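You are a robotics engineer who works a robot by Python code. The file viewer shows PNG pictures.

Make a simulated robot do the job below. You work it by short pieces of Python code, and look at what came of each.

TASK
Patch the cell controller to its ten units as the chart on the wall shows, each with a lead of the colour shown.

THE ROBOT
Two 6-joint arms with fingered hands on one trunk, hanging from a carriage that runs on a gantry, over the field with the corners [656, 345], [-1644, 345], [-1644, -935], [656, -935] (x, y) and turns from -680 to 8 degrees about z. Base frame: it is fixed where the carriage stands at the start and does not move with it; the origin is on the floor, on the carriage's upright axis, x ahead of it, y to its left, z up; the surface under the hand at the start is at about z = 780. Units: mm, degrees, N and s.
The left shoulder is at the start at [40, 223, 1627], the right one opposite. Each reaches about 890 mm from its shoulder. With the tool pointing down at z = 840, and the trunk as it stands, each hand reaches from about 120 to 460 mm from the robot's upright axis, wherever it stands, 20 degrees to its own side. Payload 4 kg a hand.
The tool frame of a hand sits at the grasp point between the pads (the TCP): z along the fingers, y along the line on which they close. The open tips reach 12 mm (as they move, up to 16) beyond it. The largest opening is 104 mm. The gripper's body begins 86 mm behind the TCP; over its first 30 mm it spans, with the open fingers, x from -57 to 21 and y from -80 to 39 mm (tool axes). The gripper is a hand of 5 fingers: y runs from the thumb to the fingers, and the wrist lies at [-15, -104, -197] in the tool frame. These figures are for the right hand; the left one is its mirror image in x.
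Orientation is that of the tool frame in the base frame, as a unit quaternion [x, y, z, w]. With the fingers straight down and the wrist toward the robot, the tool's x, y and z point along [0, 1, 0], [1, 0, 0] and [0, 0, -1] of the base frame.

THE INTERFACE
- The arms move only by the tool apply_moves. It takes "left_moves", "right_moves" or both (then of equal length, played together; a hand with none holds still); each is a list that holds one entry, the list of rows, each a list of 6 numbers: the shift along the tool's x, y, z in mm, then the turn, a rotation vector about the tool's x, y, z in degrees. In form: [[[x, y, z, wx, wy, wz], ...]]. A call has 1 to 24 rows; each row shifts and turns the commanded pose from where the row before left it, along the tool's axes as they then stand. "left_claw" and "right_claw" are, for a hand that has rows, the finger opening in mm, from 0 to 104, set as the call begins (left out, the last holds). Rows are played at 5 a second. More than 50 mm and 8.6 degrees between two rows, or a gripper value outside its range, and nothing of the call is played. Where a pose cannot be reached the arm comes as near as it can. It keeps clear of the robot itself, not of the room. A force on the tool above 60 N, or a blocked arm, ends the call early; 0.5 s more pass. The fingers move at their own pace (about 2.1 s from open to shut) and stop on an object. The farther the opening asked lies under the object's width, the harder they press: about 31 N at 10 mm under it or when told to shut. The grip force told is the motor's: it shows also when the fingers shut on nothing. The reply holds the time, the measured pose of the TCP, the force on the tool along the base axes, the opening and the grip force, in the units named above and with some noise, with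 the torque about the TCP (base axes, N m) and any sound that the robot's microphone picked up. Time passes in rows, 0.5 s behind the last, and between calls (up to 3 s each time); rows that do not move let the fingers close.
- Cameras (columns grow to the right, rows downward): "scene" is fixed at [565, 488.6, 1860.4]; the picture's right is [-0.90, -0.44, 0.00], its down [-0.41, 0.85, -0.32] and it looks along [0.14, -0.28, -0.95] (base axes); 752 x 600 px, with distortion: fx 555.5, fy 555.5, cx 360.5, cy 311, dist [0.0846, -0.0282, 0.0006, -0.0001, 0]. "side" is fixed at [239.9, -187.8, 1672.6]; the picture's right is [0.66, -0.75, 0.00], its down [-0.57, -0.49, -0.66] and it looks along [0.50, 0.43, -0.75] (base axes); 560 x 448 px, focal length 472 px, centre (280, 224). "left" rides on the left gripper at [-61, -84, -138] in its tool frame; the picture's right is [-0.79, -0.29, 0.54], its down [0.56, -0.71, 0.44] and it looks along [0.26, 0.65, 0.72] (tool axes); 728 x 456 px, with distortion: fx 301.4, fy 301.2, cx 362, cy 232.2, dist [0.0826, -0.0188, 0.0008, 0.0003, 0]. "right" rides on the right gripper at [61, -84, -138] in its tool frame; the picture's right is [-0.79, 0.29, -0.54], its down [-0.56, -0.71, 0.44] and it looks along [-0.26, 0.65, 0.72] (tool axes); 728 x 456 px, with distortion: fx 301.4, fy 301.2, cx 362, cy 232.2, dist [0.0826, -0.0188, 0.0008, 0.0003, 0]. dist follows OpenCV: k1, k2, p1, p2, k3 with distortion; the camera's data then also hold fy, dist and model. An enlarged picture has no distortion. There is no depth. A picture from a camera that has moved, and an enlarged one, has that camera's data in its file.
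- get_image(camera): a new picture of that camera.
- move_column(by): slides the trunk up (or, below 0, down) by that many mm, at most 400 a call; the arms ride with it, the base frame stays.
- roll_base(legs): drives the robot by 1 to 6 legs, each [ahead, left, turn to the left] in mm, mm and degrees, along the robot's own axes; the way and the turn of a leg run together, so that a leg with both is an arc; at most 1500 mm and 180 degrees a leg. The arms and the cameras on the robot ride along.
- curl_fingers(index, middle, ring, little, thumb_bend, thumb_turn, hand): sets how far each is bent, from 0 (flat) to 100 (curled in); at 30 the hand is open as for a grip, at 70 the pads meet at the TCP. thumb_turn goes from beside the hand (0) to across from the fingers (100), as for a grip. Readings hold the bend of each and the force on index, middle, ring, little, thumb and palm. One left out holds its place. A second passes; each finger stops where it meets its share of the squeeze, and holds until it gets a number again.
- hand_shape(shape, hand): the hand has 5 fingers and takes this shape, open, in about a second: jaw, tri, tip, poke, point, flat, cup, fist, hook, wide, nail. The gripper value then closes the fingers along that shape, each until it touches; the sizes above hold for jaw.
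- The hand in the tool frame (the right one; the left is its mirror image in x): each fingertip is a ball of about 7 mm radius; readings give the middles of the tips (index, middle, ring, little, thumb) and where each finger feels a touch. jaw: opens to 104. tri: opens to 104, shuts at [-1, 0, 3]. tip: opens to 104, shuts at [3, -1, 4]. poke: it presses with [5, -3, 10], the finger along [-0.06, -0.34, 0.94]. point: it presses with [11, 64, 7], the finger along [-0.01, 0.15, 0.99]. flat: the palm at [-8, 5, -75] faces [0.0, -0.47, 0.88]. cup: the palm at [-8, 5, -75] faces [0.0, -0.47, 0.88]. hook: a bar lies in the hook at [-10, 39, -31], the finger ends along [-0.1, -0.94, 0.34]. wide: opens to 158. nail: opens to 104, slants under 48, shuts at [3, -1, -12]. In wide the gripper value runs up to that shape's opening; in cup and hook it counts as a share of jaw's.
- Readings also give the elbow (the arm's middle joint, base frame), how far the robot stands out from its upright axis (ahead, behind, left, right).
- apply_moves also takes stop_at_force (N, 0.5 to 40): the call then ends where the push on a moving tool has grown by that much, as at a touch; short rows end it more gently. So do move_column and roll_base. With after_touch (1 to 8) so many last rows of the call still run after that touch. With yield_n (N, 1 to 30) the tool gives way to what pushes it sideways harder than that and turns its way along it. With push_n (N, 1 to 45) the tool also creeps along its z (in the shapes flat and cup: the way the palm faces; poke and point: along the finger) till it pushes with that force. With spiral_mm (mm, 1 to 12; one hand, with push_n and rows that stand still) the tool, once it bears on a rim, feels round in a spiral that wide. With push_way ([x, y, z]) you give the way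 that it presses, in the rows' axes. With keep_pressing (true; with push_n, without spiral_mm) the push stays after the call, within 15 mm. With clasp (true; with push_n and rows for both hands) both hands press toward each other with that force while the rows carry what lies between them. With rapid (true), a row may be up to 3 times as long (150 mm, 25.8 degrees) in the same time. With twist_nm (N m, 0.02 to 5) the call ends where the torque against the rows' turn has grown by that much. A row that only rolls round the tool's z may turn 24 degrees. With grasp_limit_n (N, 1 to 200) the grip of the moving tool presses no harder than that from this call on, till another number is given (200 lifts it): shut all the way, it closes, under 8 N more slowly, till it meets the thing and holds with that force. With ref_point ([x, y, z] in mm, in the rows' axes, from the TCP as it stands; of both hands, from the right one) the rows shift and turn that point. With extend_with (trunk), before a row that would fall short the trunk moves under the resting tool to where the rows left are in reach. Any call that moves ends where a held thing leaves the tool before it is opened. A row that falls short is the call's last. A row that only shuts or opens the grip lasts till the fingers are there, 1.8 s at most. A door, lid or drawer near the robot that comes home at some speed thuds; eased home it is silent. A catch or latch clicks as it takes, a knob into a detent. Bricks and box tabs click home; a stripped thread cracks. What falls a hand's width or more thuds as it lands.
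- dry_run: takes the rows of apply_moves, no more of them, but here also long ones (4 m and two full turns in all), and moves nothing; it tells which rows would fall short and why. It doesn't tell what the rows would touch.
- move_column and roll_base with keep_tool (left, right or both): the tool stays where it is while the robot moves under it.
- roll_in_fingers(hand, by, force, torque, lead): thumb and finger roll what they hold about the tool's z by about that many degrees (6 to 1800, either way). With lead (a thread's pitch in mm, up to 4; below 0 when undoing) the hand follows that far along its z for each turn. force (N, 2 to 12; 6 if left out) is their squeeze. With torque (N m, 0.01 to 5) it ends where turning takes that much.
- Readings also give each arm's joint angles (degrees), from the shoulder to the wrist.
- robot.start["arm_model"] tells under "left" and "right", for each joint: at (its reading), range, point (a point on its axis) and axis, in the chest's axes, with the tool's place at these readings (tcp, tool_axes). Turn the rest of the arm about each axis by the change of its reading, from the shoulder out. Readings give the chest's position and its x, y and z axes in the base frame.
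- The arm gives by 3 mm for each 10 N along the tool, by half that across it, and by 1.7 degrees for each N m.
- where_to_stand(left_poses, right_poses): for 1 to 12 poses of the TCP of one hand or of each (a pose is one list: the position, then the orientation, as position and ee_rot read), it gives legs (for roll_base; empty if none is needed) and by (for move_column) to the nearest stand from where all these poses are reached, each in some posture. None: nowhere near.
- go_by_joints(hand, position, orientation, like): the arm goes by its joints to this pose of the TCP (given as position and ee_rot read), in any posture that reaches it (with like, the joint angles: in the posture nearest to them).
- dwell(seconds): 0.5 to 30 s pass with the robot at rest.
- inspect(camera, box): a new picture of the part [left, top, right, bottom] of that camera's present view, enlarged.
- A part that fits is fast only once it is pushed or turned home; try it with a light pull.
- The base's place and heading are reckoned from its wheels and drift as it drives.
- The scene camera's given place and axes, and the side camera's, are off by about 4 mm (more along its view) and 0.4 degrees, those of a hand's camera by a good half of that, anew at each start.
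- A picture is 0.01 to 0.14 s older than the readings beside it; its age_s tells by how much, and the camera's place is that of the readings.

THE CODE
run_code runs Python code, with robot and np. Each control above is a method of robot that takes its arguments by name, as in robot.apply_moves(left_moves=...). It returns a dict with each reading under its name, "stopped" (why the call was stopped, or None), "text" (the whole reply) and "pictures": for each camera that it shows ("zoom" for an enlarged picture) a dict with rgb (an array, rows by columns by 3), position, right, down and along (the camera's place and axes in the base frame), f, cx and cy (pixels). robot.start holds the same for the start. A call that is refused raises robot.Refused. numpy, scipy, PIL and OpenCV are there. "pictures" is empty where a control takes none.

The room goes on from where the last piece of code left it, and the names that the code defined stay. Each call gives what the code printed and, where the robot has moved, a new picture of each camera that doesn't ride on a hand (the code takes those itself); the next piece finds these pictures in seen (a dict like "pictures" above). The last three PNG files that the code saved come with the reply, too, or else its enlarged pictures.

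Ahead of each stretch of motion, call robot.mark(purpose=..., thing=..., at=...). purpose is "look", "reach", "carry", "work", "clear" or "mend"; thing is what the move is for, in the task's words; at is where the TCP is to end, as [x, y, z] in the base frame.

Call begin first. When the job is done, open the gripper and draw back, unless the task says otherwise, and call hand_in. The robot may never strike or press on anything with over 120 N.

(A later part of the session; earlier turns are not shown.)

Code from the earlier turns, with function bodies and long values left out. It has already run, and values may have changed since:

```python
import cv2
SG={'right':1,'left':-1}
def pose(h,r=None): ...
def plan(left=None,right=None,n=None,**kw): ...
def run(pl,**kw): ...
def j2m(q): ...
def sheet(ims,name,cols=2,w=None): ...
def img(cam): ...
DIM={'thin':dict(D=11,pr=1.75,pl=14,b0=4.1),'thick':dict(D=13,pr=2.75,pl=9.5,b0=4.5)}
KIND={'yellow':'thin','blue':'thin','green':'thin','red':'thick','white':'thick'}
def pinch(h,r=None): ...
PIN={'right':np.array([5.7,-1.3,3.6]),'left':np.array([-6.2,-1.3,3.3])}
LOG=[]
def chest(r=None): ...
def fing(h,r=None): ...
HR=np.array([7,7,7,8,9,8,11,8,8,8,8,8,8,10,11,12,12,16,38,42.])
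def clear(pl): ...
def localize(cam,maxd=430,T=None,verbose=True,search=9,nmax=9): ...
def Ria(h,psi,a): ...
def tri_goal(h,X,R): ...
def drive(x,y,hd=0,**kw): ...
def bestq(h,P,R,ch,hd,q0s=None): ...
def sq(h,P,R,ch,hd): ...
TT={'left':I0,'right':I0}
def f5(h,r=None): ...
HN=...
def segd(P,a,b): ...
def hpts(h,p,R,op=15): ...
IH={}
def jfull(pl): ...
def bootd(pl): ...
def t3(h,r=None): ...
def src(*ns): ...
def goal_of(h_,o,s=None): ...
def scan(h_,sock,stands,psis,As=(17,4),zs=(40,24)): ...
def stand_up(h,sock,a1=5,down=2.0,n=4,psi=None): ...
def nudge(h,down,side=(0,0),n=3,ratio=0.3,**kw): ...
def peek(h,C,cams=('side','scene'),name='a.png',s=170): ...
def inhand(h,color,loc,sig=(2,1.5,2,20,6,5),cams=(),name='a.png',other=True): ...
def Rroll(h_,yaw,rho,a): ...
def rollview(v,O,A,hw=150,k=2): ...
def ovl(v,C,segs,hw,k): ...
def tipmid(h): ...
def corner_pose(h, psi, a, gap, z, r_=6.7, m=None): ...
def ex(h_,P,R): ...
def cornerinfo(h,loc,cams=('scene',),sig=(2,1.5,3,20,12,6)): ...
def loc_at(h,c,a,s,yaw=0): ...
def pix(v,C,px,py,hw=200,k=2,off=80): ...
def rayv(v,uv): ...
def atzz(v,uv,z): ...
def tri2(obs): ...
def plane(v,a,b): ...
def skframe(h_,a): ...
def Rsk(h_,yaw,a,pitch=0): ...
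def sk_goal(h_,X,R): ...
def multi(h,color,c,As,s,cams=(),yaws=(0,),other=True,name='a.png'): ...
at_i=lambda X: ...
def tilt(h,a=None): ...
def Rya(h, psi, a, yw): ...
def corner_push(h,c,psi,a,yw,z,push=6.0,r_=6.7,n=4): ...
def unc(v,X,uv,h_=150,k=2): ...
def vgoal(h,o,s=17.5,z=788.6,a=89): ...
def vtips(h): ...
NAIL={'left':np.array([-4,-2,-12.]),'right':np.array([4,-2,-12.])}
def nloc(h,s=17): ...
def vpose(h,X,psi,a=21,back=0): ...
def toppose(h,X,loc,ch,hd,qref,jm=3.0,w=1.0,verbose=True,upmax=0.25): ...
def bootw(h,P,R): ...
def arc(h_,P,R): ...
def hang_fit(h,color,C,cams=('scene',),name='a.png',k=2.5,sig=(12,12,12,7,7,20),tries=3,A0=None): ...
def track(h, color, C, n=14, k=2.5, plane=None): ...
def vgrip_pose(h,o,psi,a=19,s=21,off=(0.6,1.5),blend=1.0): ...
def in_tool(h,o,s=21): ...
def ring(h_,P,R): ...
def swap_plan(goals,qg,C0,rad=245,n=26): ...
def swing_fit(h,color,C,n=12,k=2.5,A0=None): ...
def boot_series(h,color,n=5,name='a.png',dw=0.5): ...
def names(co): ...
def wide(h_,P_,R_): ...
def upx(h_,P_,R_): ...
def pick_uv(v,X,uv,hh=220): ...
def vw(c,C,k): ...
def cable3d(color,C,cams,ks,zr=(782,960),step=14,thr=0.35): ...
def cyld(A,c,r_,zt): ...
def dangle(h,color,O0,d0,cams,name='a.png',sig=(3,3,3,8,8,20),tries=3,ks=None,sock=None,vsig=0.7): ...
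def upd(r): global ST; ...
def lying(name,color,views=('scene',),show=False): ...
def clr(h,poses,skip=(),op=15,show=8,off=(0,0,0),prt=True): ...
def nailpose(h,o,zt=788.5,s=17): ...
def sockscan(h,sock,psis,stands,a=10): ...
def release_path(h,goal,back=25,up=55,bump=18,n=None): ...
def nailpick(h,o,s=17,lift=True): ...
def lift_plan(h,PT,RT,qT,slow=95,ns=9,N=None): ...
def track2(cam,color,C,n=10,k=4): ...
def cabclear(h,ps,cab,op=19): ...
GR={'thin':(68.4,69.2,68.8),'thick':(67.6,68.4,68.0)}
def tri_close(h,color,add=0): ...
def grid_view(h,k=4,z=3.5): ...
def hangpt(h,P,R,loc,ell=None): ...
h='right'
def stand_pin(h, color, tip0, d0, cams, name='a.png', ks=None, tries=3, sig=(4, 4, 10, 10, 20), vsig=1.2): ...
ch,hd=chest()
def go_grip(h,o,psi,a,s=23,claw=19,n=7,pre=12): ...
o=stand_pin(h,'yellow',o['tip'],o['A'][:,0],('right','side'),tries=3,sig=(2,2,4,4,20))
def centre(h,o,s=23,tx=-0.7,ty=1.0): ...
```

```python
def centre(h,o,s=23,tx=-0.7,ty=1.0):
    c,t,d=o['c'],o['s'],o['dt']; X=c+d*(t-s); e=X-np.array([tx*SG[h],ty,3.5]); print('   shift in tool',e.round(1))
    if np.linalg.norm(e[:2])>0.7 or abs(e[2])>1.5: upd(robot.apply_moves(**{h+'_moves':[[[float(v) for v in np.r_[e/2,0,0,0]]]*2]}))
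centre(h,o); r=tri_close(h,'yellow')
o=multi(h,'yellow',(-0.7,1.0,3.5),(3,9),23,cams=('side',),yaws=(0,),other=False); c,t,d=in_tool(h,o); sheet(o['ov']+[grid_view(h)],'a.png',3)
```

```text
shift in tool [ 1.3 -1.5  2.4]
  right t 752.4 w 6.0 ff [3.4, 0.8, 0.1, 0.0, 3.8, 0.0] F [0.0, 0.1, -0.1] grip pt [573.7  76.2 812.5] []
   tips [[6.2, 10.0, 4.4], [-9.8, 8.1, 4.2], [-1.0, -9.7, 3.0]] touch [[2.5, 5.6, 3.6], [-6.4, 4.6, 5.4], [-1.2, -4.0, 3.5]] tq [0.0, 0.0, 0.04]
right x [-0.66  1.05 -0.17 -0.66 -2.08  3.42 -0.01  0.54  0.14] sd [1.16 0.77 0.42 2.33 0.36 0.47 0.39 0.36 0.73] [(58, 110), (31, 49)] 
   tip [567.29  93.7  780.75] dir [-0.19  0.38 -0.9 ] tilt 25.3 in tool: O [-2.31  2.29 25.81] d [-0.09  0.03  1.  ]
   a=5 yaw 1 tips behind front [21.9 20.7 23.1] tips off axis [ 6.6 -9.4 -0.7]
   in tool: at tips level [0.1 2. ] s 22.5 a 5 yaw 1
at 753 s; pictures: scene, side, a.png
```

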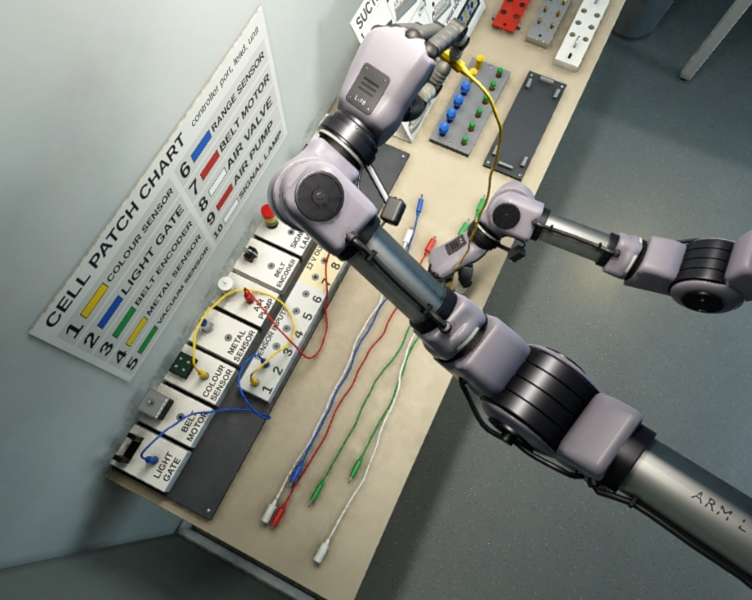

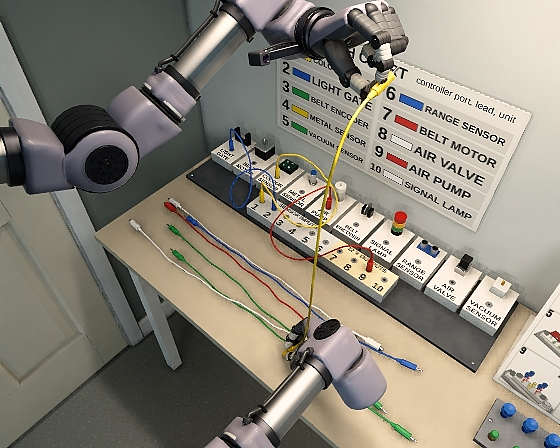

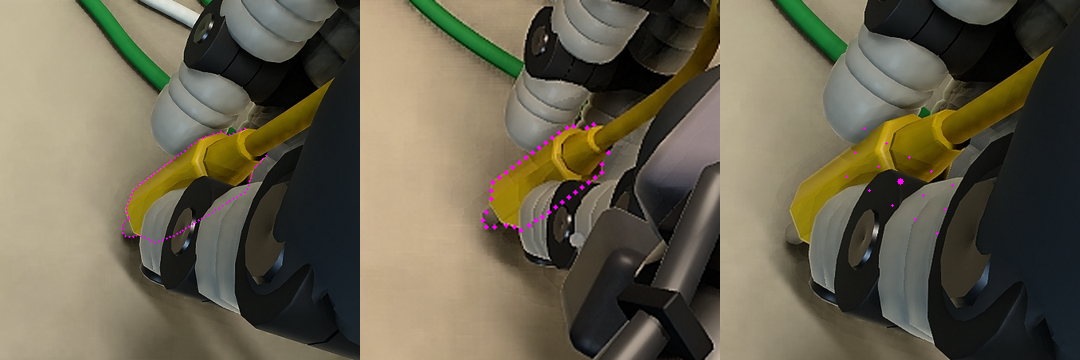

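```python
r=upd(robot.curl_fingers(hand='right',index=68.6,middle=70.3,thumb_bend=69.0)); f5('right'); t3('right')
def lit_dir(h,psi): ps=np.radians(psi); return np.array([-np.cos(ps),-np.sin(ps)*SG[h],0])
def swap_goals(lo,pin,psi,color,low=12,a_rel=48,lean_off=36):
    hi='right' if lo=='left' else 'left'; ch,hd=chest(); pl_=DIM[KIND[color]]['pl']; lit=lit_dir(lo,psi)
    R=Ria(lo,psi,a_rel); O,A=IH[lo]['loc']; tip=O+A[:,0]*pl_; P=np.r_[pin,783.5]-R@tip+R@PIN[lo]; q=bestq(lo,P,R,ch,hd)[0]; print(lo,sq(lo,P,R,ch,hd))
    X=np.r_[np.array(pin)+lit[:2]*lean_off,780.3+(40+pl_)*0.935+563-low]
    PT,RT,qT=toppose(hi,X,IH[hi]['loc'],ch,hd,[56,-18,0,75,115,-95,-150],upmax=-0.68)
    return {lo:(P,R),hi:(PT,RT)},{lo:q,hi:qT}
ch,hd=chest(); IH['left']=dict(loc=nloc('left',16),T=TT['left'])
G,QG=swap_goals('left',[556,ch[1]+88],125,'yellow')
C0=(sum(bootw(k,pinch(k),pose(k)[1])+bootw(k,*G[k]) for k in G))/4
pl=swap_plan(G,QG,C0,rad=245); jfull(pl); bootd(pl); clear(pl); clr('left',pl['left'],op=12,show=20)
print(np.array([bootw('right',p+R@PIN['right'],R) for p,R in pl['right']]).round(0)[::3].tolist()); print(np.array([bootw('left',p+R@PIN['left'],R) for p,R in pl['left']]).round(0)[::3].tolist())
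print(np.array([p+R@(IH['right']['loc'][0]+IH['right']['loc'][1][:,0]*14) for p,R in pl['right']]).round(0)[:4].tolist())
sheet([grid_view('right')],'a.png',1)
```

```text
right t 753.8 w 7.7 ff [1.2, 0.9, 0.0, 0.1, 1.3, 0.0] F [0.1, -0.5, 0.1] grip pt [573.6  76.4 812.3] []
   tips [[6.2, 11.0, 4.2], [-9.8, 8.1, 4.2], [1.0, -11.0, 2.8]] touch [[3.4, 6.5, 3.9], [-5.2, 5.0, 4.4], [-0.6, -3.8, 2.4]] tq [0.01, 0.01, 0.0]
left [ 17   0  58  62 -72 -36] e0 j12
top right [  49.  -18.   67.  120. -108.  167.] j2 2.7 pinch [ 584.  307. 1388.] hang [ 592.  269. 1380.] pin dir [-0.2   0.52  0.83] index side [ 0.39  0.78 -0.5 ] z [-0.14  0.58  0.8 ] wrist [ 662.  182. 1297.] cost 212.0
  left 31 rows; end q [ 17.   0.  58.  62. -72. -36.] j2 margin 7.2 err 0.0 min|q6| 72 max joint step 9 row max 32 mm 6.0 deg
  right 31 rows; end q [  49.  -18.   67.  120. -108.  167.] j2 margin 2.7 err 0.0 min|q6| 71 max joint step 10 row max 40 mm 7.6 deg
  boot to boot [543, 528, 512, 497, 482, 467, 453, 439, 427, 415, 405, 397, 390, 387, 387, 391, 397, 405, 414, 425, 436, 448, 461, 474, 487, 500, 513, 526, 539, 551, 557]
  left lowest 777 lowest over panel 9999 max x 787 y 30..609
  right lowest 819 lowest over panel 9999 max x 739 y -278..318
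  hands apart 318; pinch distance max 597
   left clear: table/lPIP -3 @30
[[576.0, 54.0, 839.0], [567.0, -35.0, 918.0], [559.0, -81.0, 1027.0], [555.0, -79.0, 1144.0], [556.0, -34.0, 1249.0], [561.0, 29.0, 1317.0], [565.0, 88.0, 1354.0], [570.0, 144.0, 1375.0], [575.0, 199.0, 1384.0], [579.0, 252.0, 1383.0], [582.0, 294.0, 1376.0]]
[[652.0, 62.0, 1377.0], [637.0, 135.0, 1380.0], [620.0, 216.0, 1363.0], [602.0, 293.0, 1321.0], [585.0, 355.0, 1257.0], [570.0, 395.0, 1180.0], [559.0, 410.0, 1094.0], [550.0, 399.0, 1007.0], [544.0, 362.0, 926.0], [539.0, 300.0, 861.0], [535.0, 234.0, 824.0]]
[[566.0, 76.0, 790.0], [562.0, 45.0, 814.0], [558.0, 17.0, 842.0], [555.0, -7.0, 874.0]]
at 754 s; pictures: scene, side, a.png
```

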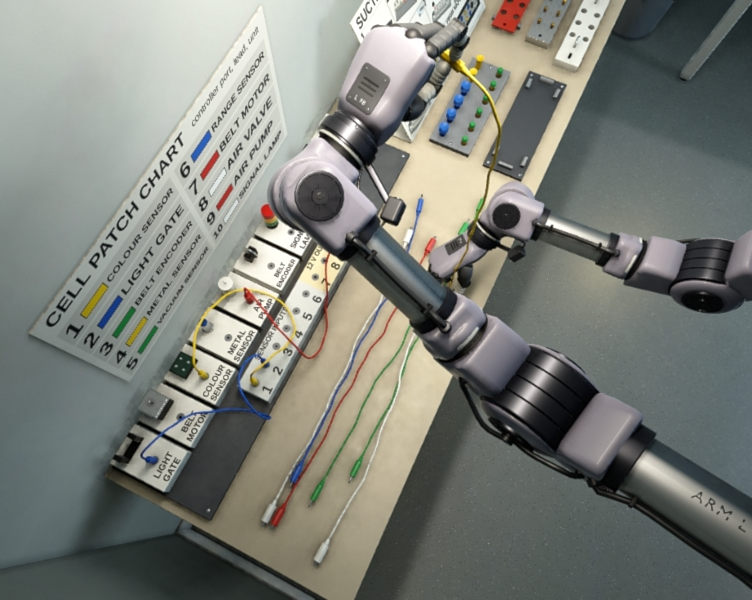

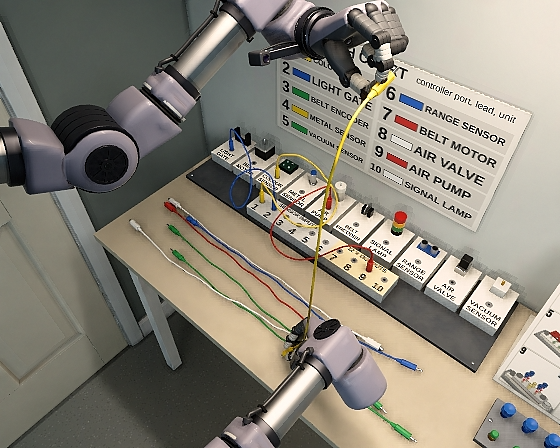

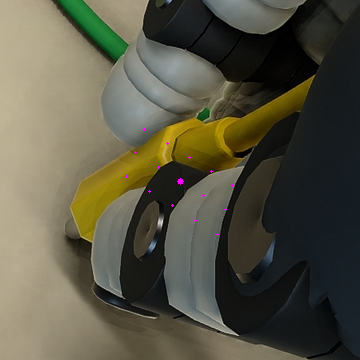

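```python
for L_ in LOG[-16:]:
    if L_['right_shape']=='fingers': print(L_['time_s'],L_['right_bend'],L_['right_finger forces'])
r=upd(robot.curl_fingers(hand='right',index=68.9,middle=70.5,thumb_bend=69.6)); f5('right'); t3('right'); print(r['right_bend'])
sheet([grid_view('right')],'a.png',1)
```

```text
729.4 [66.0, 69.0, 95.0, 96.0, 68.0, 100.0] [4.3, 0.0, 0.0, 0.1, 4.3, 0.1]
730.5 [64.0, 66.0, 95.0, 96.0, 65.0, 100.0] [0.0, 0.0, 0.1, 0.1, 0.0, 0.0]
731.3 [64.0, 66.0, 95.0, 96.0, 65.0, 100.0] [0.0, 0.1, 0.0, 0.0, 0.0, 0.0]
732.9 [64.0, 66.0, 95.0, 96.0, 65.0, 100.0] [0.0, 0.0, 0.0, 0.0, 0.1, 0.1]
734.1 [67.0, 70.0, 95.0, 96.0, 66.0, 100.0] [0.5, 3.6, 0.0, 0.0, 3.9, 0.0]
735.2 [71.0, 69.0, 95.0, 96.0, 69.0, 100.0] [1.8, 1.8, 0.1, 0.0, 3.4, 0.1]
736.3 [67.0, 68.0, 95.0, 96.0, 70.0, 100.0] [5.4, 7.1, 0.0, 0.0, 12.0, 0.0]
738.6 [70.0, 70.0, 95.0, 96.0, 69.0, 100.0] [0.0, 0.1, 0.0, 0.1, 0.2, 0.0]
742.1 [70.0, 70.0, 95.0, 96.0, 69.0, 100.0] [0.0, 0.1, 0.1, 0.1, 0.1, 0.0]
743.4 [70.0, 70.0, 95.0, 96.0, 69.0, 100.0] [0.0, 0.0, 0.0, 0.1, 0.0, 0.0]
752.4 [68.0, 69.0, 95.0, 96.0, 69.0, 100.0] [3.4, 0.8, 0.1, 0.0, 3.8, 0.0]
753.8 [67.0, 69.0, 95.0, 96.0, 69.0, 100.0] [1.2, 0.9, 0.0, 0.1, 1.3, 0.0]
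  right t 755.3 w 6.4 ff [2.4, 3.2, 0.0, 0.1, 3.8, 0.0] F [0.4, 0.7, 0.6] grip pt [573.6  76.4 812.3] []
   tips [[6.2, 11.0, 4.2], [-10.3, 6.5, 2.7], [1.3, -10.0, 2.2]] touch [[2.2, 8.0, 4.2], [-6.3, 2.4, 4.6], [0.0, -4.2, 3.1]] tq [0.02, -0.03, 0.0]
[66.0, 70.0, 95.0, 96.0, 68.0, 100.0]
at 755 s; pictures: scene, side, a.png
```

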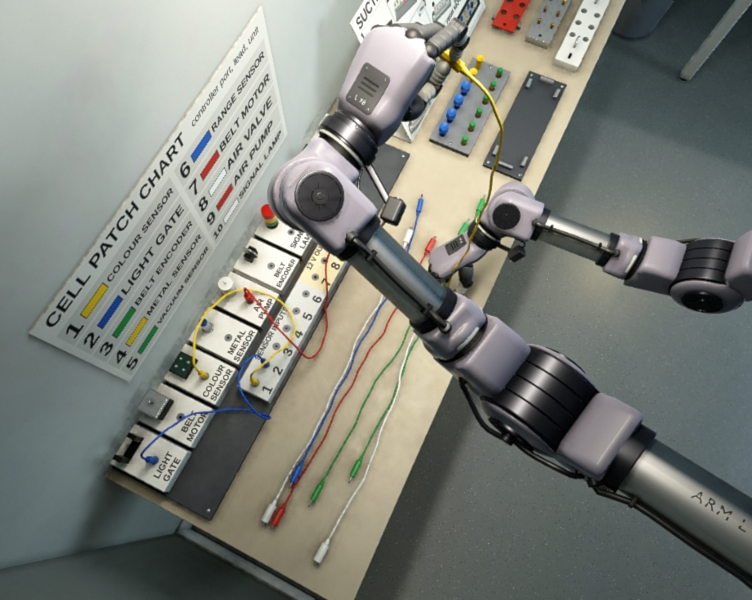

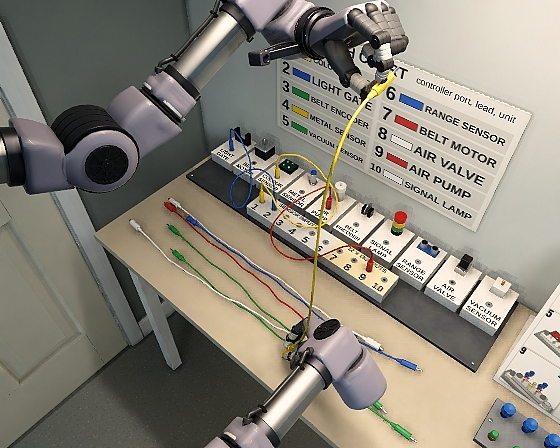

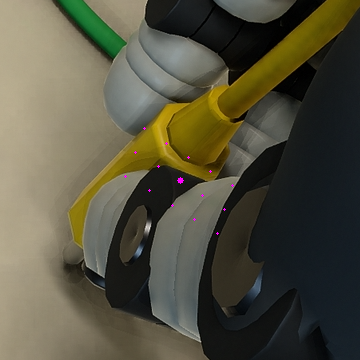

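```python
o=multi('right','yellow',(-0.5,1.0,3.5),(3,12),22.5,cams=('side',),yaws=(-4,3),other=False); c,t,d=in_tool('right',o)
for dy in (30,50):
    G,QG=swap_goals('left',[558,ch[1]+dy],130,'yellow',a_rel=40)
    R_=Ria('left',130,29); print('   grip',sq('left',tri_goal('left',[566,ch[1]+dy+10,815],R_),R_,ch,hd)); clr('left',[(G['left'][0]-G['left'][1]@PIN['left'],G['left'][1])],op=12,show=20)
```

```text
right x [-0.84  0.93 -1.41 10.59  4.63 -6.57 -0.02  0.34  0.09] sd [1.19 0.68 0.23 2.26 0.34 0.58 0.4  0.35 0.73] [(54, 126), (36, 55)] 
   tip [564.63  90.97 780.82] dir [-0.27  0.28 -0.92] tilt 23.0 in tool: O [-2.26  0.36 25.12] d [-0.13 -0.1   0.99]
   a=7 yaw -6 tips behind front [22.8 21.7 22.1] tips off axis [  5.7 -10.9   0.6]
   in tool: at tips level [0.9 2.7] s 22.0 a 7 yaw -6
left [ 17  -8  60  47 -70 -38] e0 j3
top right [ 45. -18.  84. 102. -94. -92.] j2 2.8 pinch [ 597.  317. 1343.] hang [ 582.  233. 1382.] pin dir [ 0.19  0.97 -0.12] index side [-0.73 -0.07 -0.68] z [ 0.03  0.99 -0.13] wrist [ 655.  154. 1327.] cost 1.7
   grip [ 14  -9  73  37 -72 -36] e0 j2
   left clear: table/lPIP 2 @0
left [ 16  -6  61  49 -71 -38] e0 j5
top right [  42.  -17.   79.  120.  -93. -153.] j2 2.8 pinch [ 604.  303. 1381.] hang [ 582.  253. 1382.] pin dir [0.28 0.7  0.66] index side [-0.1   0.6  -0.79] z [0.17 0.79 0.58] wrist [ 648.  161. 1293.] cost 2.9
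   grip [ 14  -7  74  39 -73 -36] e0 j5
   left clear: table/lPIP 2 @0
at 755 s; pictures: a.png
```

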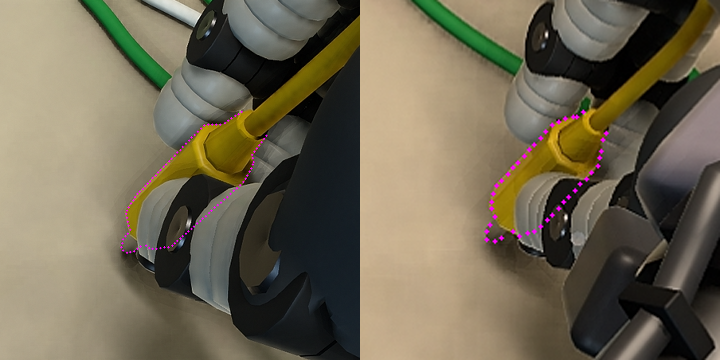

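```python
G,QG=swap_goals('left',[556,ch[1]+50],130,'yellow',a_rel=33,low=20)
C0=(sum(bootw(k,pinch(k),pose(k)[1])+bootw(k,*G[k]) for k in G))/4
pl=swap_plan(G,QG,C0,rad=245); jfull(pl); bm=bootd(pl); clear(pl); clr('left',pl['left'],op=12,show=20)
if bm<553:
    robot.mark(purpose='carry',thing='turn the yellow lead end for end so that its left plug stands',at=[float(v) for v in pl['left'][-1][0]])
    r=run(pl); f5('right'); t3('right'); fing('left')
C=pose('left')[0]+pose('left')[1]@NAIL['left']; vs=[vw('left',C,2),vw('side',C,4),vw('scene',C,5),vw('side',pose('right')[0],3)]; sheet([cv2.resize(v['rgb'],(480,360)) for v in vs],'a.png',4)
```

```text
left [ 13  -9  68  41 -69 -39] e0 j3
top right [  41.  -17.   78.  120.  -95. -153.] j2 2.8 pinch [ 601.  304. 1373.] hang [ 580.  252. 1374.] pin dir [0.27 0.71 0.65] index side [-0.1   0.59 -0.8 ] z [0.16 0.8  0.57] wrist [ 647.  161. 1287.] cost 3.6
  left 32 rows; end q [ 13.  -9.  68.  41. -69. -39.] j2 margin 2.5 err 0.0 min|q6| 69 max joint step 9 row max 32 mm 6.0 deg
  right 32 rows; end q [  41.  -17.   78.  120.  -95. -153.] j2 margin 2.8 err 0.0 min|q6| 71 max joint step 8 row max 36 mm 7.5 deg
  boot to boot [543, 532, 520, 510, 501, 493, 485, 479, 473, 469, 465, 462, 460, 458, 457, 456, 457, 458, 460, 463, 468, 474, 481, 489, 498, 507, 518, 528, 538, 549, 560, 565]
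  left lowest 781 lowest over panel 9999 max x 787 y 29..581
  right lowest 816 lowest over panel 9999 max x 714 y -258..313
  hands apart 288; pinch distance max 598
   left clear: table/itip 1 @31
at 755 s; pictures: a.png
```

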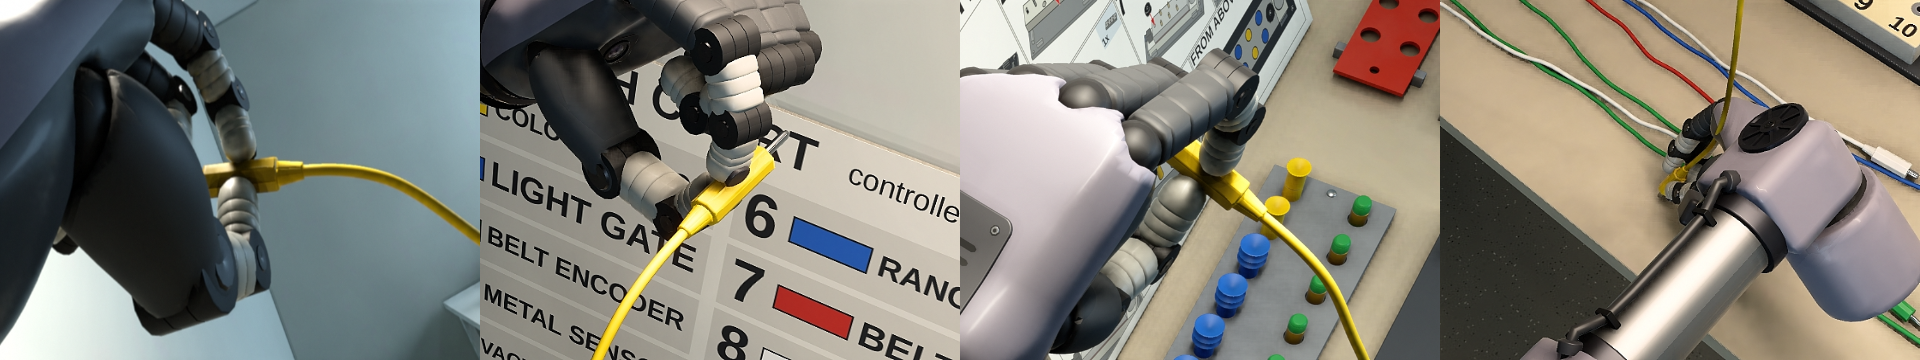

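```python
def swap_goals(lo,pin,psi,color,low=12,a_rel=48,lean_off=36,zp=783.5):
    hi='right' if lo=='left' else 'left'; ch,hd=chest(); pl_=DIM[KIND[color]]['pl']; lit=lit_dir(lo,psi)
    R=Ria(lo,psi,a_rel); O,A=IH[lo]['loc']; tip=O+A[:,0]*pl_; P=np.r_[pin,zp]-R@tip+R@PIN[lo]; q=bestq(lo,P,R,ch,hd)[0]; print(lo,sq(lo,P,R,ch,hd))
    X=np.r_[np.array(pin)+lit[:2]*lean_off,780.3+(40+pl_)*0.935+563-low]
    PT,RT,qT=toppose(hi,X,IH[hi]['loc'],ch,hd,[45,-18,0,75,115,-95,-150],upmax=-0.68)
    return {lo:(P,R),hi:(PT,RT)},{lo:q,hi:qT}
G,QG=swap_goals('left',[558,ch[1]+52],130,'yellow',a_rel=44,low=22,zp=791,lean_off=32)
C0=(sum(bootw(k,pinch(k),pose(k)[1])+bootw(k,*G[k]) for k in G))/4
pl=swap_plan(G,QG,C0,rad=245); jfull(pl); bm=bootd(pl); clear(pl); clr('left',pl['left'],op=12,show=20)
if bm<552:
    robot.mark(purpose='carry',thing='turn the yellow lead end for end so that its left plug stands',at=[float(v) for v in pl['left'][-1][0]])
    r=run(pl); f5('right'); t3('right'); fing('left')
C=pose('left')[0]+pose('left')[1]@NAIL['left']; vs=[vw('left',C,2),vw('side',C,4),vw('scene',C,5),vw('side',pose('right')[0],3)]; sheet([cv2.resize(v['rgb'],(480,360)) for v in vs],'a.png',4)
```

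```text
left [ 18  -5  60  53 -73 -37] e0 j7
top right [  41.  -17.   79.  120.  -94. -153.] j2 2.8 pinch [ 601.  303. 1371.] hang [ 579.  251. 1372.] pin dir [0.27 0.71 0.65] index side [-0.1   0.59 -0.8 ] z [0.17 0.8  0.57] wrist [ 646.  160. 1285.] cost 3.6
  left 32 rows; end q [ 18.  -5.  60.  53. -73. -37.] j2 margin 6.8 err 0.0 min|q6| 73 max joint step 9 row max 31 mm 5.8 deg
  right 32 rows; end q [  41.  -17.   79.  120.  -94. -153.] j2 margin 2.8 err 0.0 min|q6| 71 max joint step 8 row max 36 mm 7.5 deg
  boot to boot [543, 531, 519, 510, 500, 492, 485, 479, 474, 470, 466, 463, 461, 459, 458, 457, 457, 458, 460, 462, 466, 470, 476, 483, 490, 498, 507, 515, 524, 533, 541, 546]
  left lowest 787 lowest over panel 9999 max x 787 y 29..594
  right lowest 816 lowest over panel 9999 max x 713 y -256..311
  hands apart 298; pinch distance max 583
   left clear: table/lPIP 7 @31
  right t 762.9 w 5.1 ff [4.1, 2.1, 0.0, 0.0, 4.4, 0.1] F [-0.3, 0.1, -1.1] grip pt [ 600.4  299.  1374.6] []
   tips [[6.4, 7.6, 4.3], [-9.9, 8.5, 5.2], [-2.0, -10.6, 3.0]] touch [[2.0, 4.7, 2.9], [-6.1, 3.9, 5.2], [-0.9, -4.6, 2.5]] tq [-0.03, 0.0, 0.0]
  left bend [75.0, 99.0, 100.0, 100.0, 50.0, 100.0] tips [-6.9, 6.7, -11.8] [-0.1, -13.0, -12.7] ff 5.1 4.9 w 5.5 grip 4.8 F [-0.6, 0.1, 0.1] touch [[-3.2, 1.7, -8.3], [-1.4, -8.2, -10.3]] tipsw [[550.5, 202.9, 814.7], [538.6, 219.4, 810.0]]
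at 763 s; pictures: scene, side, a.png
```

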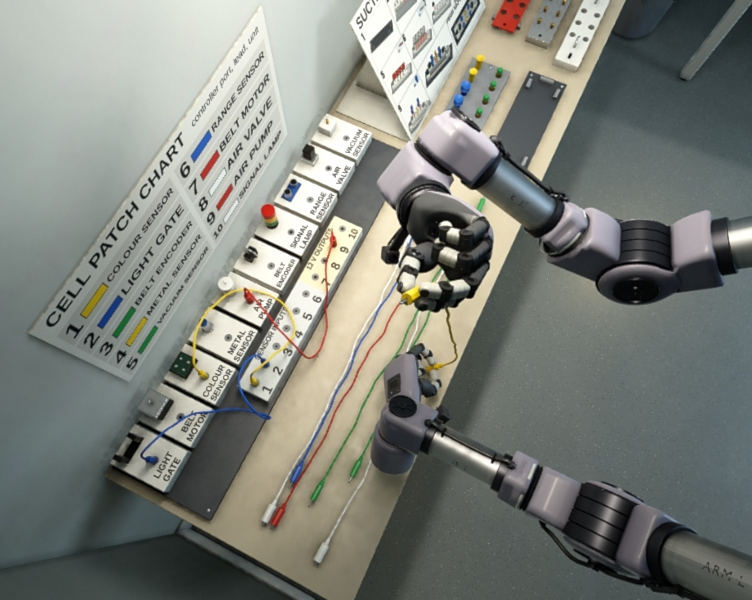

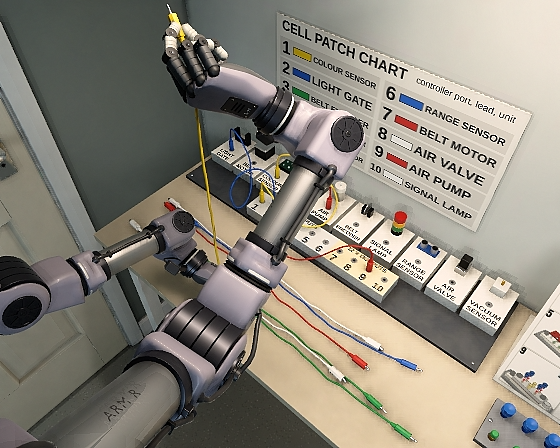

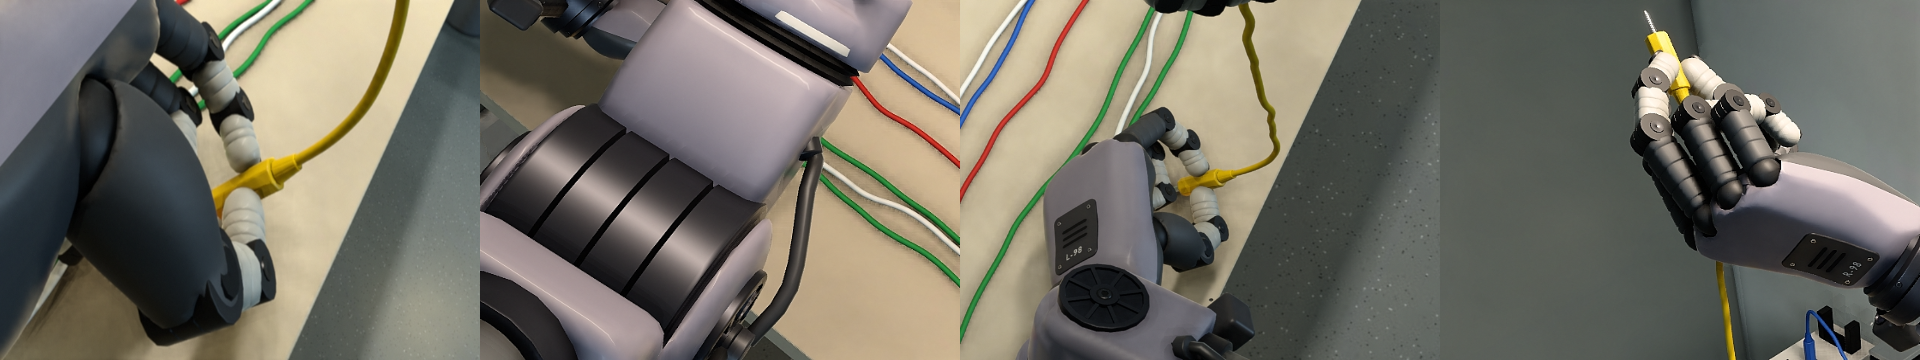

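```python
def lean_plug(h,pin,psi,color,lean=20):
    lit=lit_dir(h,psi); d=-(lit*np.sin(np.radians(lean))+np.array([0,0,np.cos(np.radians(lean))])); y=np.cross([1.,0,0],d); y/=np.linalg.norm(y)
    return dict(O=np.r_[pin,780.3]-d*DIM[KIND[color]]['pl'],A=np.stack([d,y,np.cross(d,y)],1))
def let_stand(lo,pin,psi,color,rise):
    hi='right' if lo=='left' else 'left'; oo=lean_plug(lo,pin,psi,color); P,R,u=vgrip_pose(lo,oo,psi,a=8,s=23,off=(1.7,1.5)); Pp=P-u*34-oo['A'][:,0]*34
    r=upd(robot.apply_moves(**{lo+'_moves':[[[0]*6]*2],lo+'_claw':30},grasp_limit_n=200))
    p0,R0=pose(lo); pl=plan(**{lo:[(pinch(lo)-R0[:,2]*22,R0),(Pp,R)],hi:[(pinch(hi)+[0,0,rise*0.1],pose(hi)[1]),(pinch(hi)+[0,0,rise],pose(hi)[1])]},n=8); jfull(pl); clr(lo,pl[lo],op=20,show=10)
    r=run(pl); r=upd(robot.hand_shape(shape='tri',hand=lo)); f5(hi); return oo
h='left'; robot.mark(purpose='reach',thing='left yellow plug, new grip',at=[585.,262.,850.])
oo=let_stand(h,[560,ch[1]+55],130,'yellow',22)
TT[h]=localize(h,T=TT['right'],maxd=620,search=12) or TT['right']
o=stand_pin(h,'yellow',[560,ch[1]+55],oo['A'][:,0],('left','scene'),tries=6,sig=(10,10,14,14,20))
sheet(o['ov']+[cv2.resize(img('left')['rgb'],(575,360))],'a.png',3)
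```

```text
left 8 rows; end q [ 19.  -2.  71.  43. -74. -36.] j2 margin 7.2 err 0.0 min|q6| 74 max joint step 3 row max 15 mm 2.9 deg
  right 8 rows; end q [  42.  -17.   80.  119.  -93. -151.] j2 margin 2.6 err 0.0 min|q6| 93 max joint step 0 row max 3 mm 0.0 deg
   left clear: >10
  right t 768.5 w 5.0 ff [3.9, 2.1, 0.0, 0.0, 4.4, 0.0] F [0.0, 0.4, -0.5] grip pt [ 600.2  299.9 1398. ] []
left 9 marks, residual med 0.03 max 0.13 panel-odom at pinch [-0.33 -0.1   2.23] rot [-0.02 -0.02 -0.09]
yellow pin at [581.5 261.8 780.4] dir [ 0.1  -0.03 -0.99] tilt 6 sd [0.1 0.2 0.2 0.4] [(61, 75), (27, 38)] shift [0.1 0.2 0.8]
   in tool: at tips level [-26.2  -8.9] s 52.6 a 30 yaw 4
at 773 s; pictures: scene, side, a.png
```

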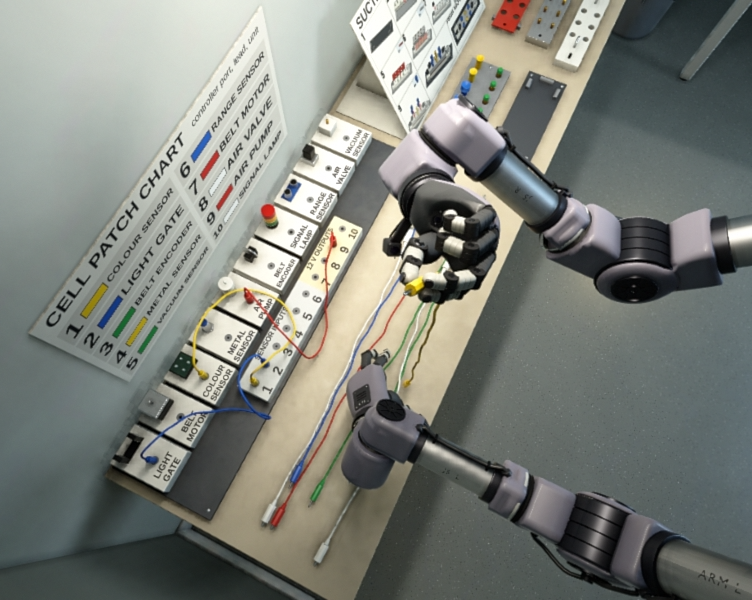

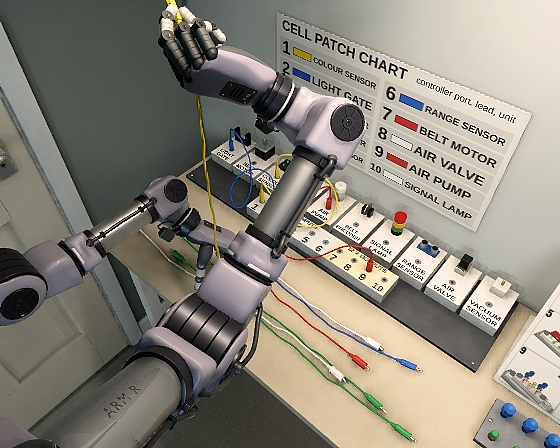

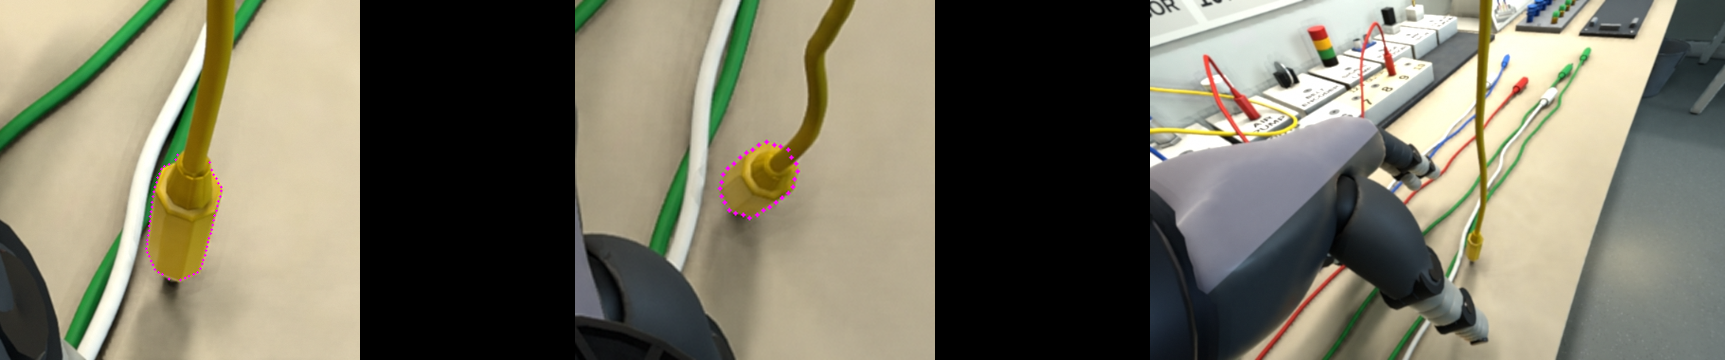

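```python
robot.mark(purpose='reach',thing='left yellow plug, new grip',at=[588.,272.,815.])
pl=plan(right=[(pinch('right')+[0,0,-7],pose('right')[1])],left=[(pinch('left')+[2,3,0],pose('left')[1])],n=3); r=run(pl,left_claw=30)
r=drive(ch[0]+24,ch[1]+28,0); ch,hd=chest(); f5('right')
TT[h]=localize(h,T=TT[h],maxd=620,search=12) or TT[h]
o=stand_pin(h,'yellow',o['tip'],oo['A'][:,0],('left','scene'),tries=5,sig=(6,6,12,12,20))
sheet(o['ov']+[cv2.resize(img('left')['rgb'],(575,360))],'a.png',3)
```

```text
right t 774.9 w 5.0 ff [3.7, 2.2, 0.0, 0.0, 4.4, 0.0] F [-0.6, 0.7, -0.1] grip pt [ 623.7  328.5 1391.6] []
left 16 marks, residual med 0.06 max 0.23 panel-odom at pinch [-0.09  0.06  1.39] rot [ 0.16 -0.04 -0.03]
yellow pin at [580.4 260.1 780.3] dir [ 0.16 -0.18 -0.97] tilt 14 sd [0.1 0.3 0.3 0.4] [(57, 70), (25, 36)] shift [ 0.  -0.2  1.1]
   in tool: at tips level [-64.9 -22.7] s 70.9 a 26 yaw 12
at 776 s; pictures: scene, side, a.png
```

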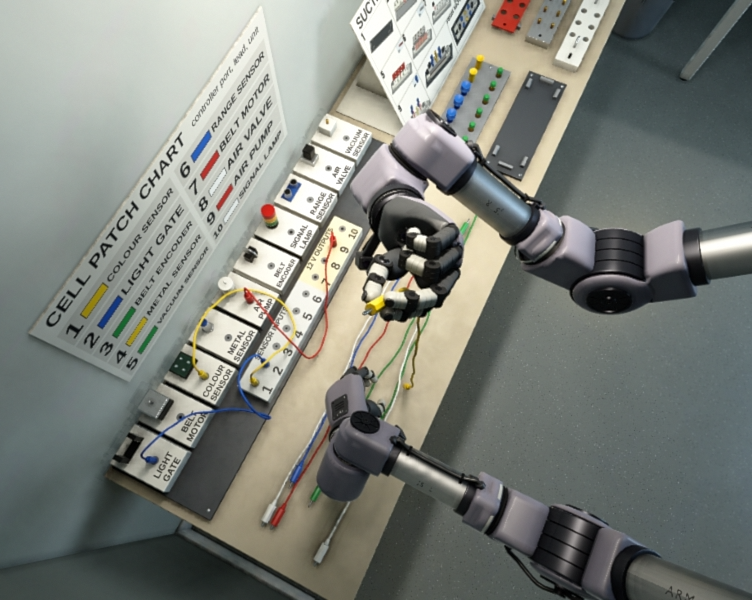

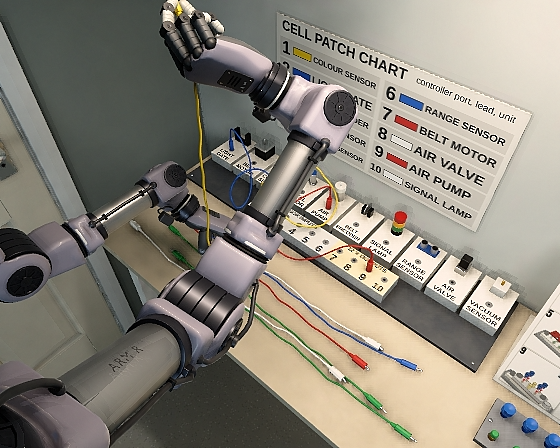

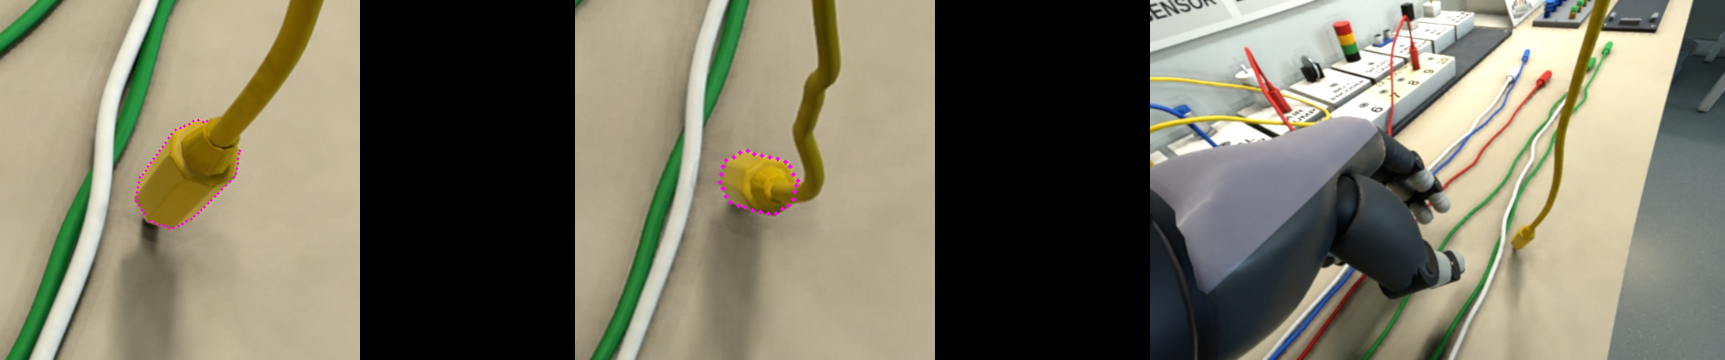

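```python
def cable_above(h,color,o,cams,ks,H=150):
    B=o['O']-o['A'][:,0]*40; Y,vs_=cable3d(color,B+[0,0,55],cams,ks,zr=(B[2]-2,B[2]+H+60),step=16,thr=0.6); Y=Y[np.argsort(Y[:,2])][:,:3]; pts=[B]; d=-o['A'][:,0]
    for y in Y:
        v=y-pts[-1]; L_=np.linalg.norm(v)
        if 9<L_<60 and v@d/L_>0.8: pts.append(y); d=0.5*d+0.5*v/L_; d/=np.linalg.norm(d)
    pts=np.array(pts); 
    if pts[-1,2]<B[2]+260: pts=np.r_[pts,[pts[-1]+(d*0.4+[0,0,0.6])*(B[2]+270-pts[-1,2])]]
    print('cable',pts.round(0).astype(int).tolist()); return pts
cab=cable_above(h,'yellow',o,('left','scene'),(1.5,5))
def cabd(h,P,R,cab,op=17):
    A=hpts(h,P-R@PIN[h],R,op); i1,i2=HN.index('iMCP'),HN.index('heelI'); A=np.r_[A,[(A[i1]+A[i2])/2]]; rr=np.r_[HR,12]; D=np.min([segd(A[3:],a,b) for a,b in zip(cab[:-1],cab[1:])],axis=0)-rr[3:]-2; return D.min(),(HN+['edge'])[3+D.argmin()]
for psi in (105,115,130,145):
    s=''
    for a in (8,14,20):
        P,R,u=vgrip_pose(h,o,psi,a=a,s=23,off=(1.7,1.5)); q,e,m=bestq(h,P,R,ch,hd); s+=' | a%d j%.0f cable %.0f %s'%(a,j2m(q),*cabd(h,P,R,cab))
    print(psi,s)
sheet([vw('left',o['O']+[0,0,60],1.5)],'a.png',1)
```

```text
cable [[572, 270, 833], [569, 273, 848], [567, 273, 858], [566, 274, 867], [566, 278, 886], [567, 281, 895], [568, 284, 909], [570, 288, 921], [571, 291, 930], [570, 293, 941], [571, 294, 950], [572, 307, 1101]]
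105  | a8 j-6 cable 4 mDIP | a14 j-3 cable 5 iMCP | a20 j1 cable 9 iMCP
115  | a8 j-3 cable 4 mDIP | a14 j1 cable 5 iMCP | a20 j4 cable 9 iMCP
130  | a8 j1 cable 4 mDIP | a14 j4 cable 5 edge | a20 j7 cable 8 iMCP
145  | a8 j4 cable 3 edge | a14 j6 cable 2 edge | a20 j8 cable 7 edge
at 776 s; pictures: a.png
```

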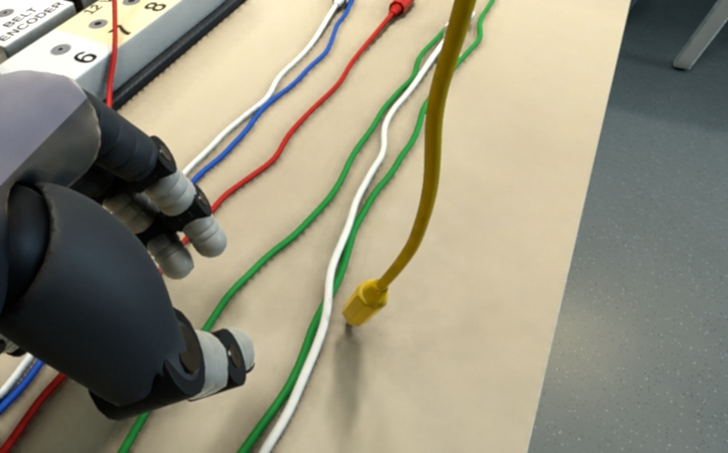

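```python
robot.mark(purpose='reach',thing='left yellow plug, new grip',at=[574.,267.,818.])
r=go_grip(h,o,120,23,n=8,pre=14); TT[h]=localize(h,T=TT[h],maxd=620,search=12) or TT[h]
o=stand_pin(h,'yellow',o['tip'],o['A'][:,0],('left','scene'),tries=3,sig=(2,2,4,4,20)); f5('right')
sheet(o['ov']+[grid_view(h)],'a.png',3)
```

```text
left 8 rows; end q [  1.  -5.  86.  49. -58. -40.] j2 margin 6.8 err 0.0 min|q6| 58 max joint step 4 row max 12 mm 3.0 deg
   left clear: >12
  left t 778.4 w 19.5 ff [0.1, 0.1, 0.0, 0.0, 0.0, 0.0] F [0.1, 1.3, 0.4] grip pt [574.8 268.8 814.7] []
left 10 marks, residual med 0.04 max 0.11 panel-odom at pinch [-0.15 -1.12  2.33] rot [ 0.06  0.06 -0.08]
yellow pin at [580.9 260.4 780.5] dir [ 0.16 -0.17 -0.97] tilt 14 sd [0.4 0.3 0.6 0.3] [(43, 89), (23, 36)] shift [0.2 0.7 1. ]
   in tool: at tips level [ 1.5 -0. ] s 24.1 a 23 yaw -2
  right t 778.4 w 5.0 ff [3.6, 2.2, 0.1, 0.0, 4.5, 0.0] F [-0.9, 1.0, -0.8] grip pt [ 623.9  328.9 1391.7] []
at 778 s; pictures: scene, side, a.png
```

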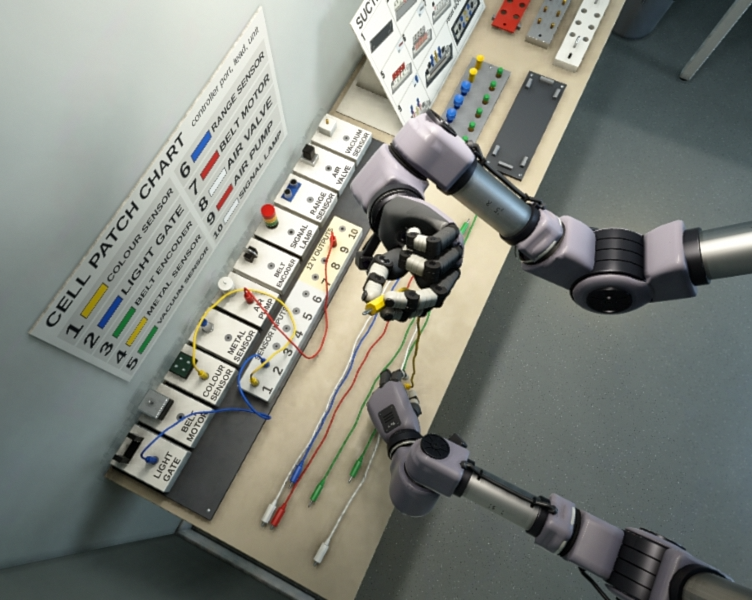

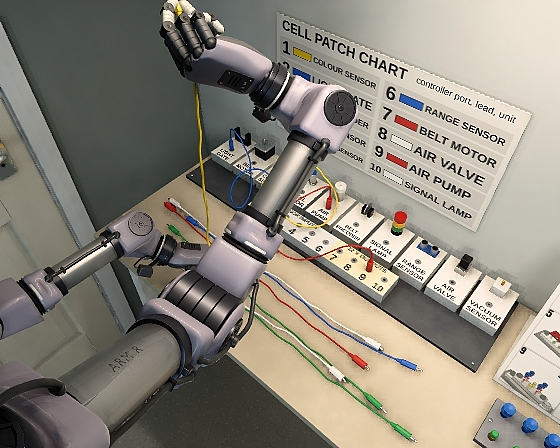

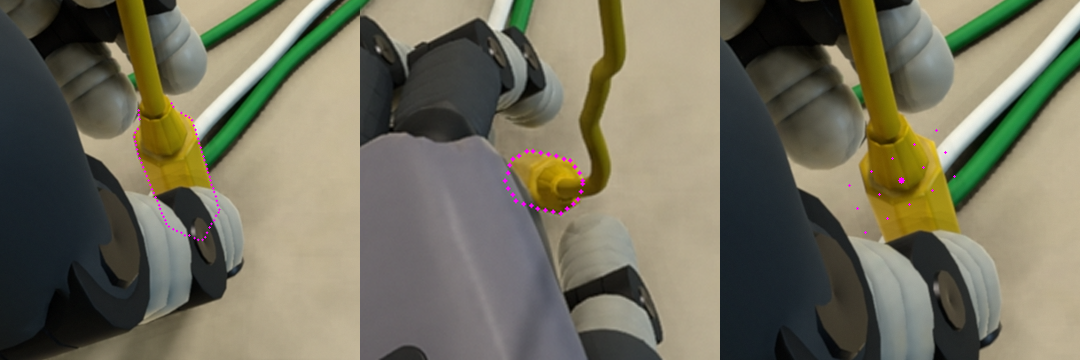

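```python
P,R,u=vgrip_pose(h,o,123,a=12,s=22.5,off=(1.5,1.5)); pl=plan(left=[(P,R)],n=4); jfull(pl); r=run(pl)
TT[h]=localize(h,T=TT[h],maxd=620,search=12) or TT[h]
o=stand_pin(h,'yellow',o['tip'],o['A'][:,0],('left',),tries=3,sig=(1.5,1.5,3,3,20))
if np.linalg.norm(o['c'][:2]-[0.7,1.0])<3.5:
    centre(h,o,s=22.5); r=tri_close(h,'yellow',add=0.2)
o=multi(h,'yellow',(0.7,1.0,3.5),(6,12),22.5,cams=(),yaws=(0,),other=False); c,t,d=in_tool(h,o); sheet(o['ov']+[grid_view(h)],'a.png',3)
```

```text
left 4 rows; end q [ -2. -10.  90.  37. -55. -44.] j2 margin 1.8 err 0.0 min|q6| 55 max joint step 4 row max 1 mm 3.9 deg
left 13 marks, residual med 0.03 max 0.12 panel-odom at pinch [-0.36 -0.17  0.9 ] rot [0.1  0.02 0.01]
yellow pin at [581.8 260.8 780.3] dir [ 0.17 -0.15 -0.97] tilt 13 sd [0.4 0.2 0.6 0.3] [(56, 98)] shift [0.]
   in tool: at tips level [0.1 5.5] s 20.8 a 14 yaw -2
left x [-3.46  3.48  0.78 -3.14  1.75  0.16  0.    0.    0.  ] sd [1.18 0.77 0.27 2.62 0.29 0.81 0.8  0.8  0.8 ] [(58, 111)] 
   tip [580.92 261.12 781.65] dir [ 0.18 -0.15 -0.97] tilt 13.5 in tool: O [ 4.4   3.88 22.28] d [ 0.24 -0.03  0.97]
   a=14 yaw -2 tips behind front [20.7 17.3 18.9] tips off axis [ 7.5 -9.7  0.1]
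   in tool: at tips level [-0.2  4.5] s 19.3 a 14 yaw -2
at 780 s; pictures: scene, side, a.png
```

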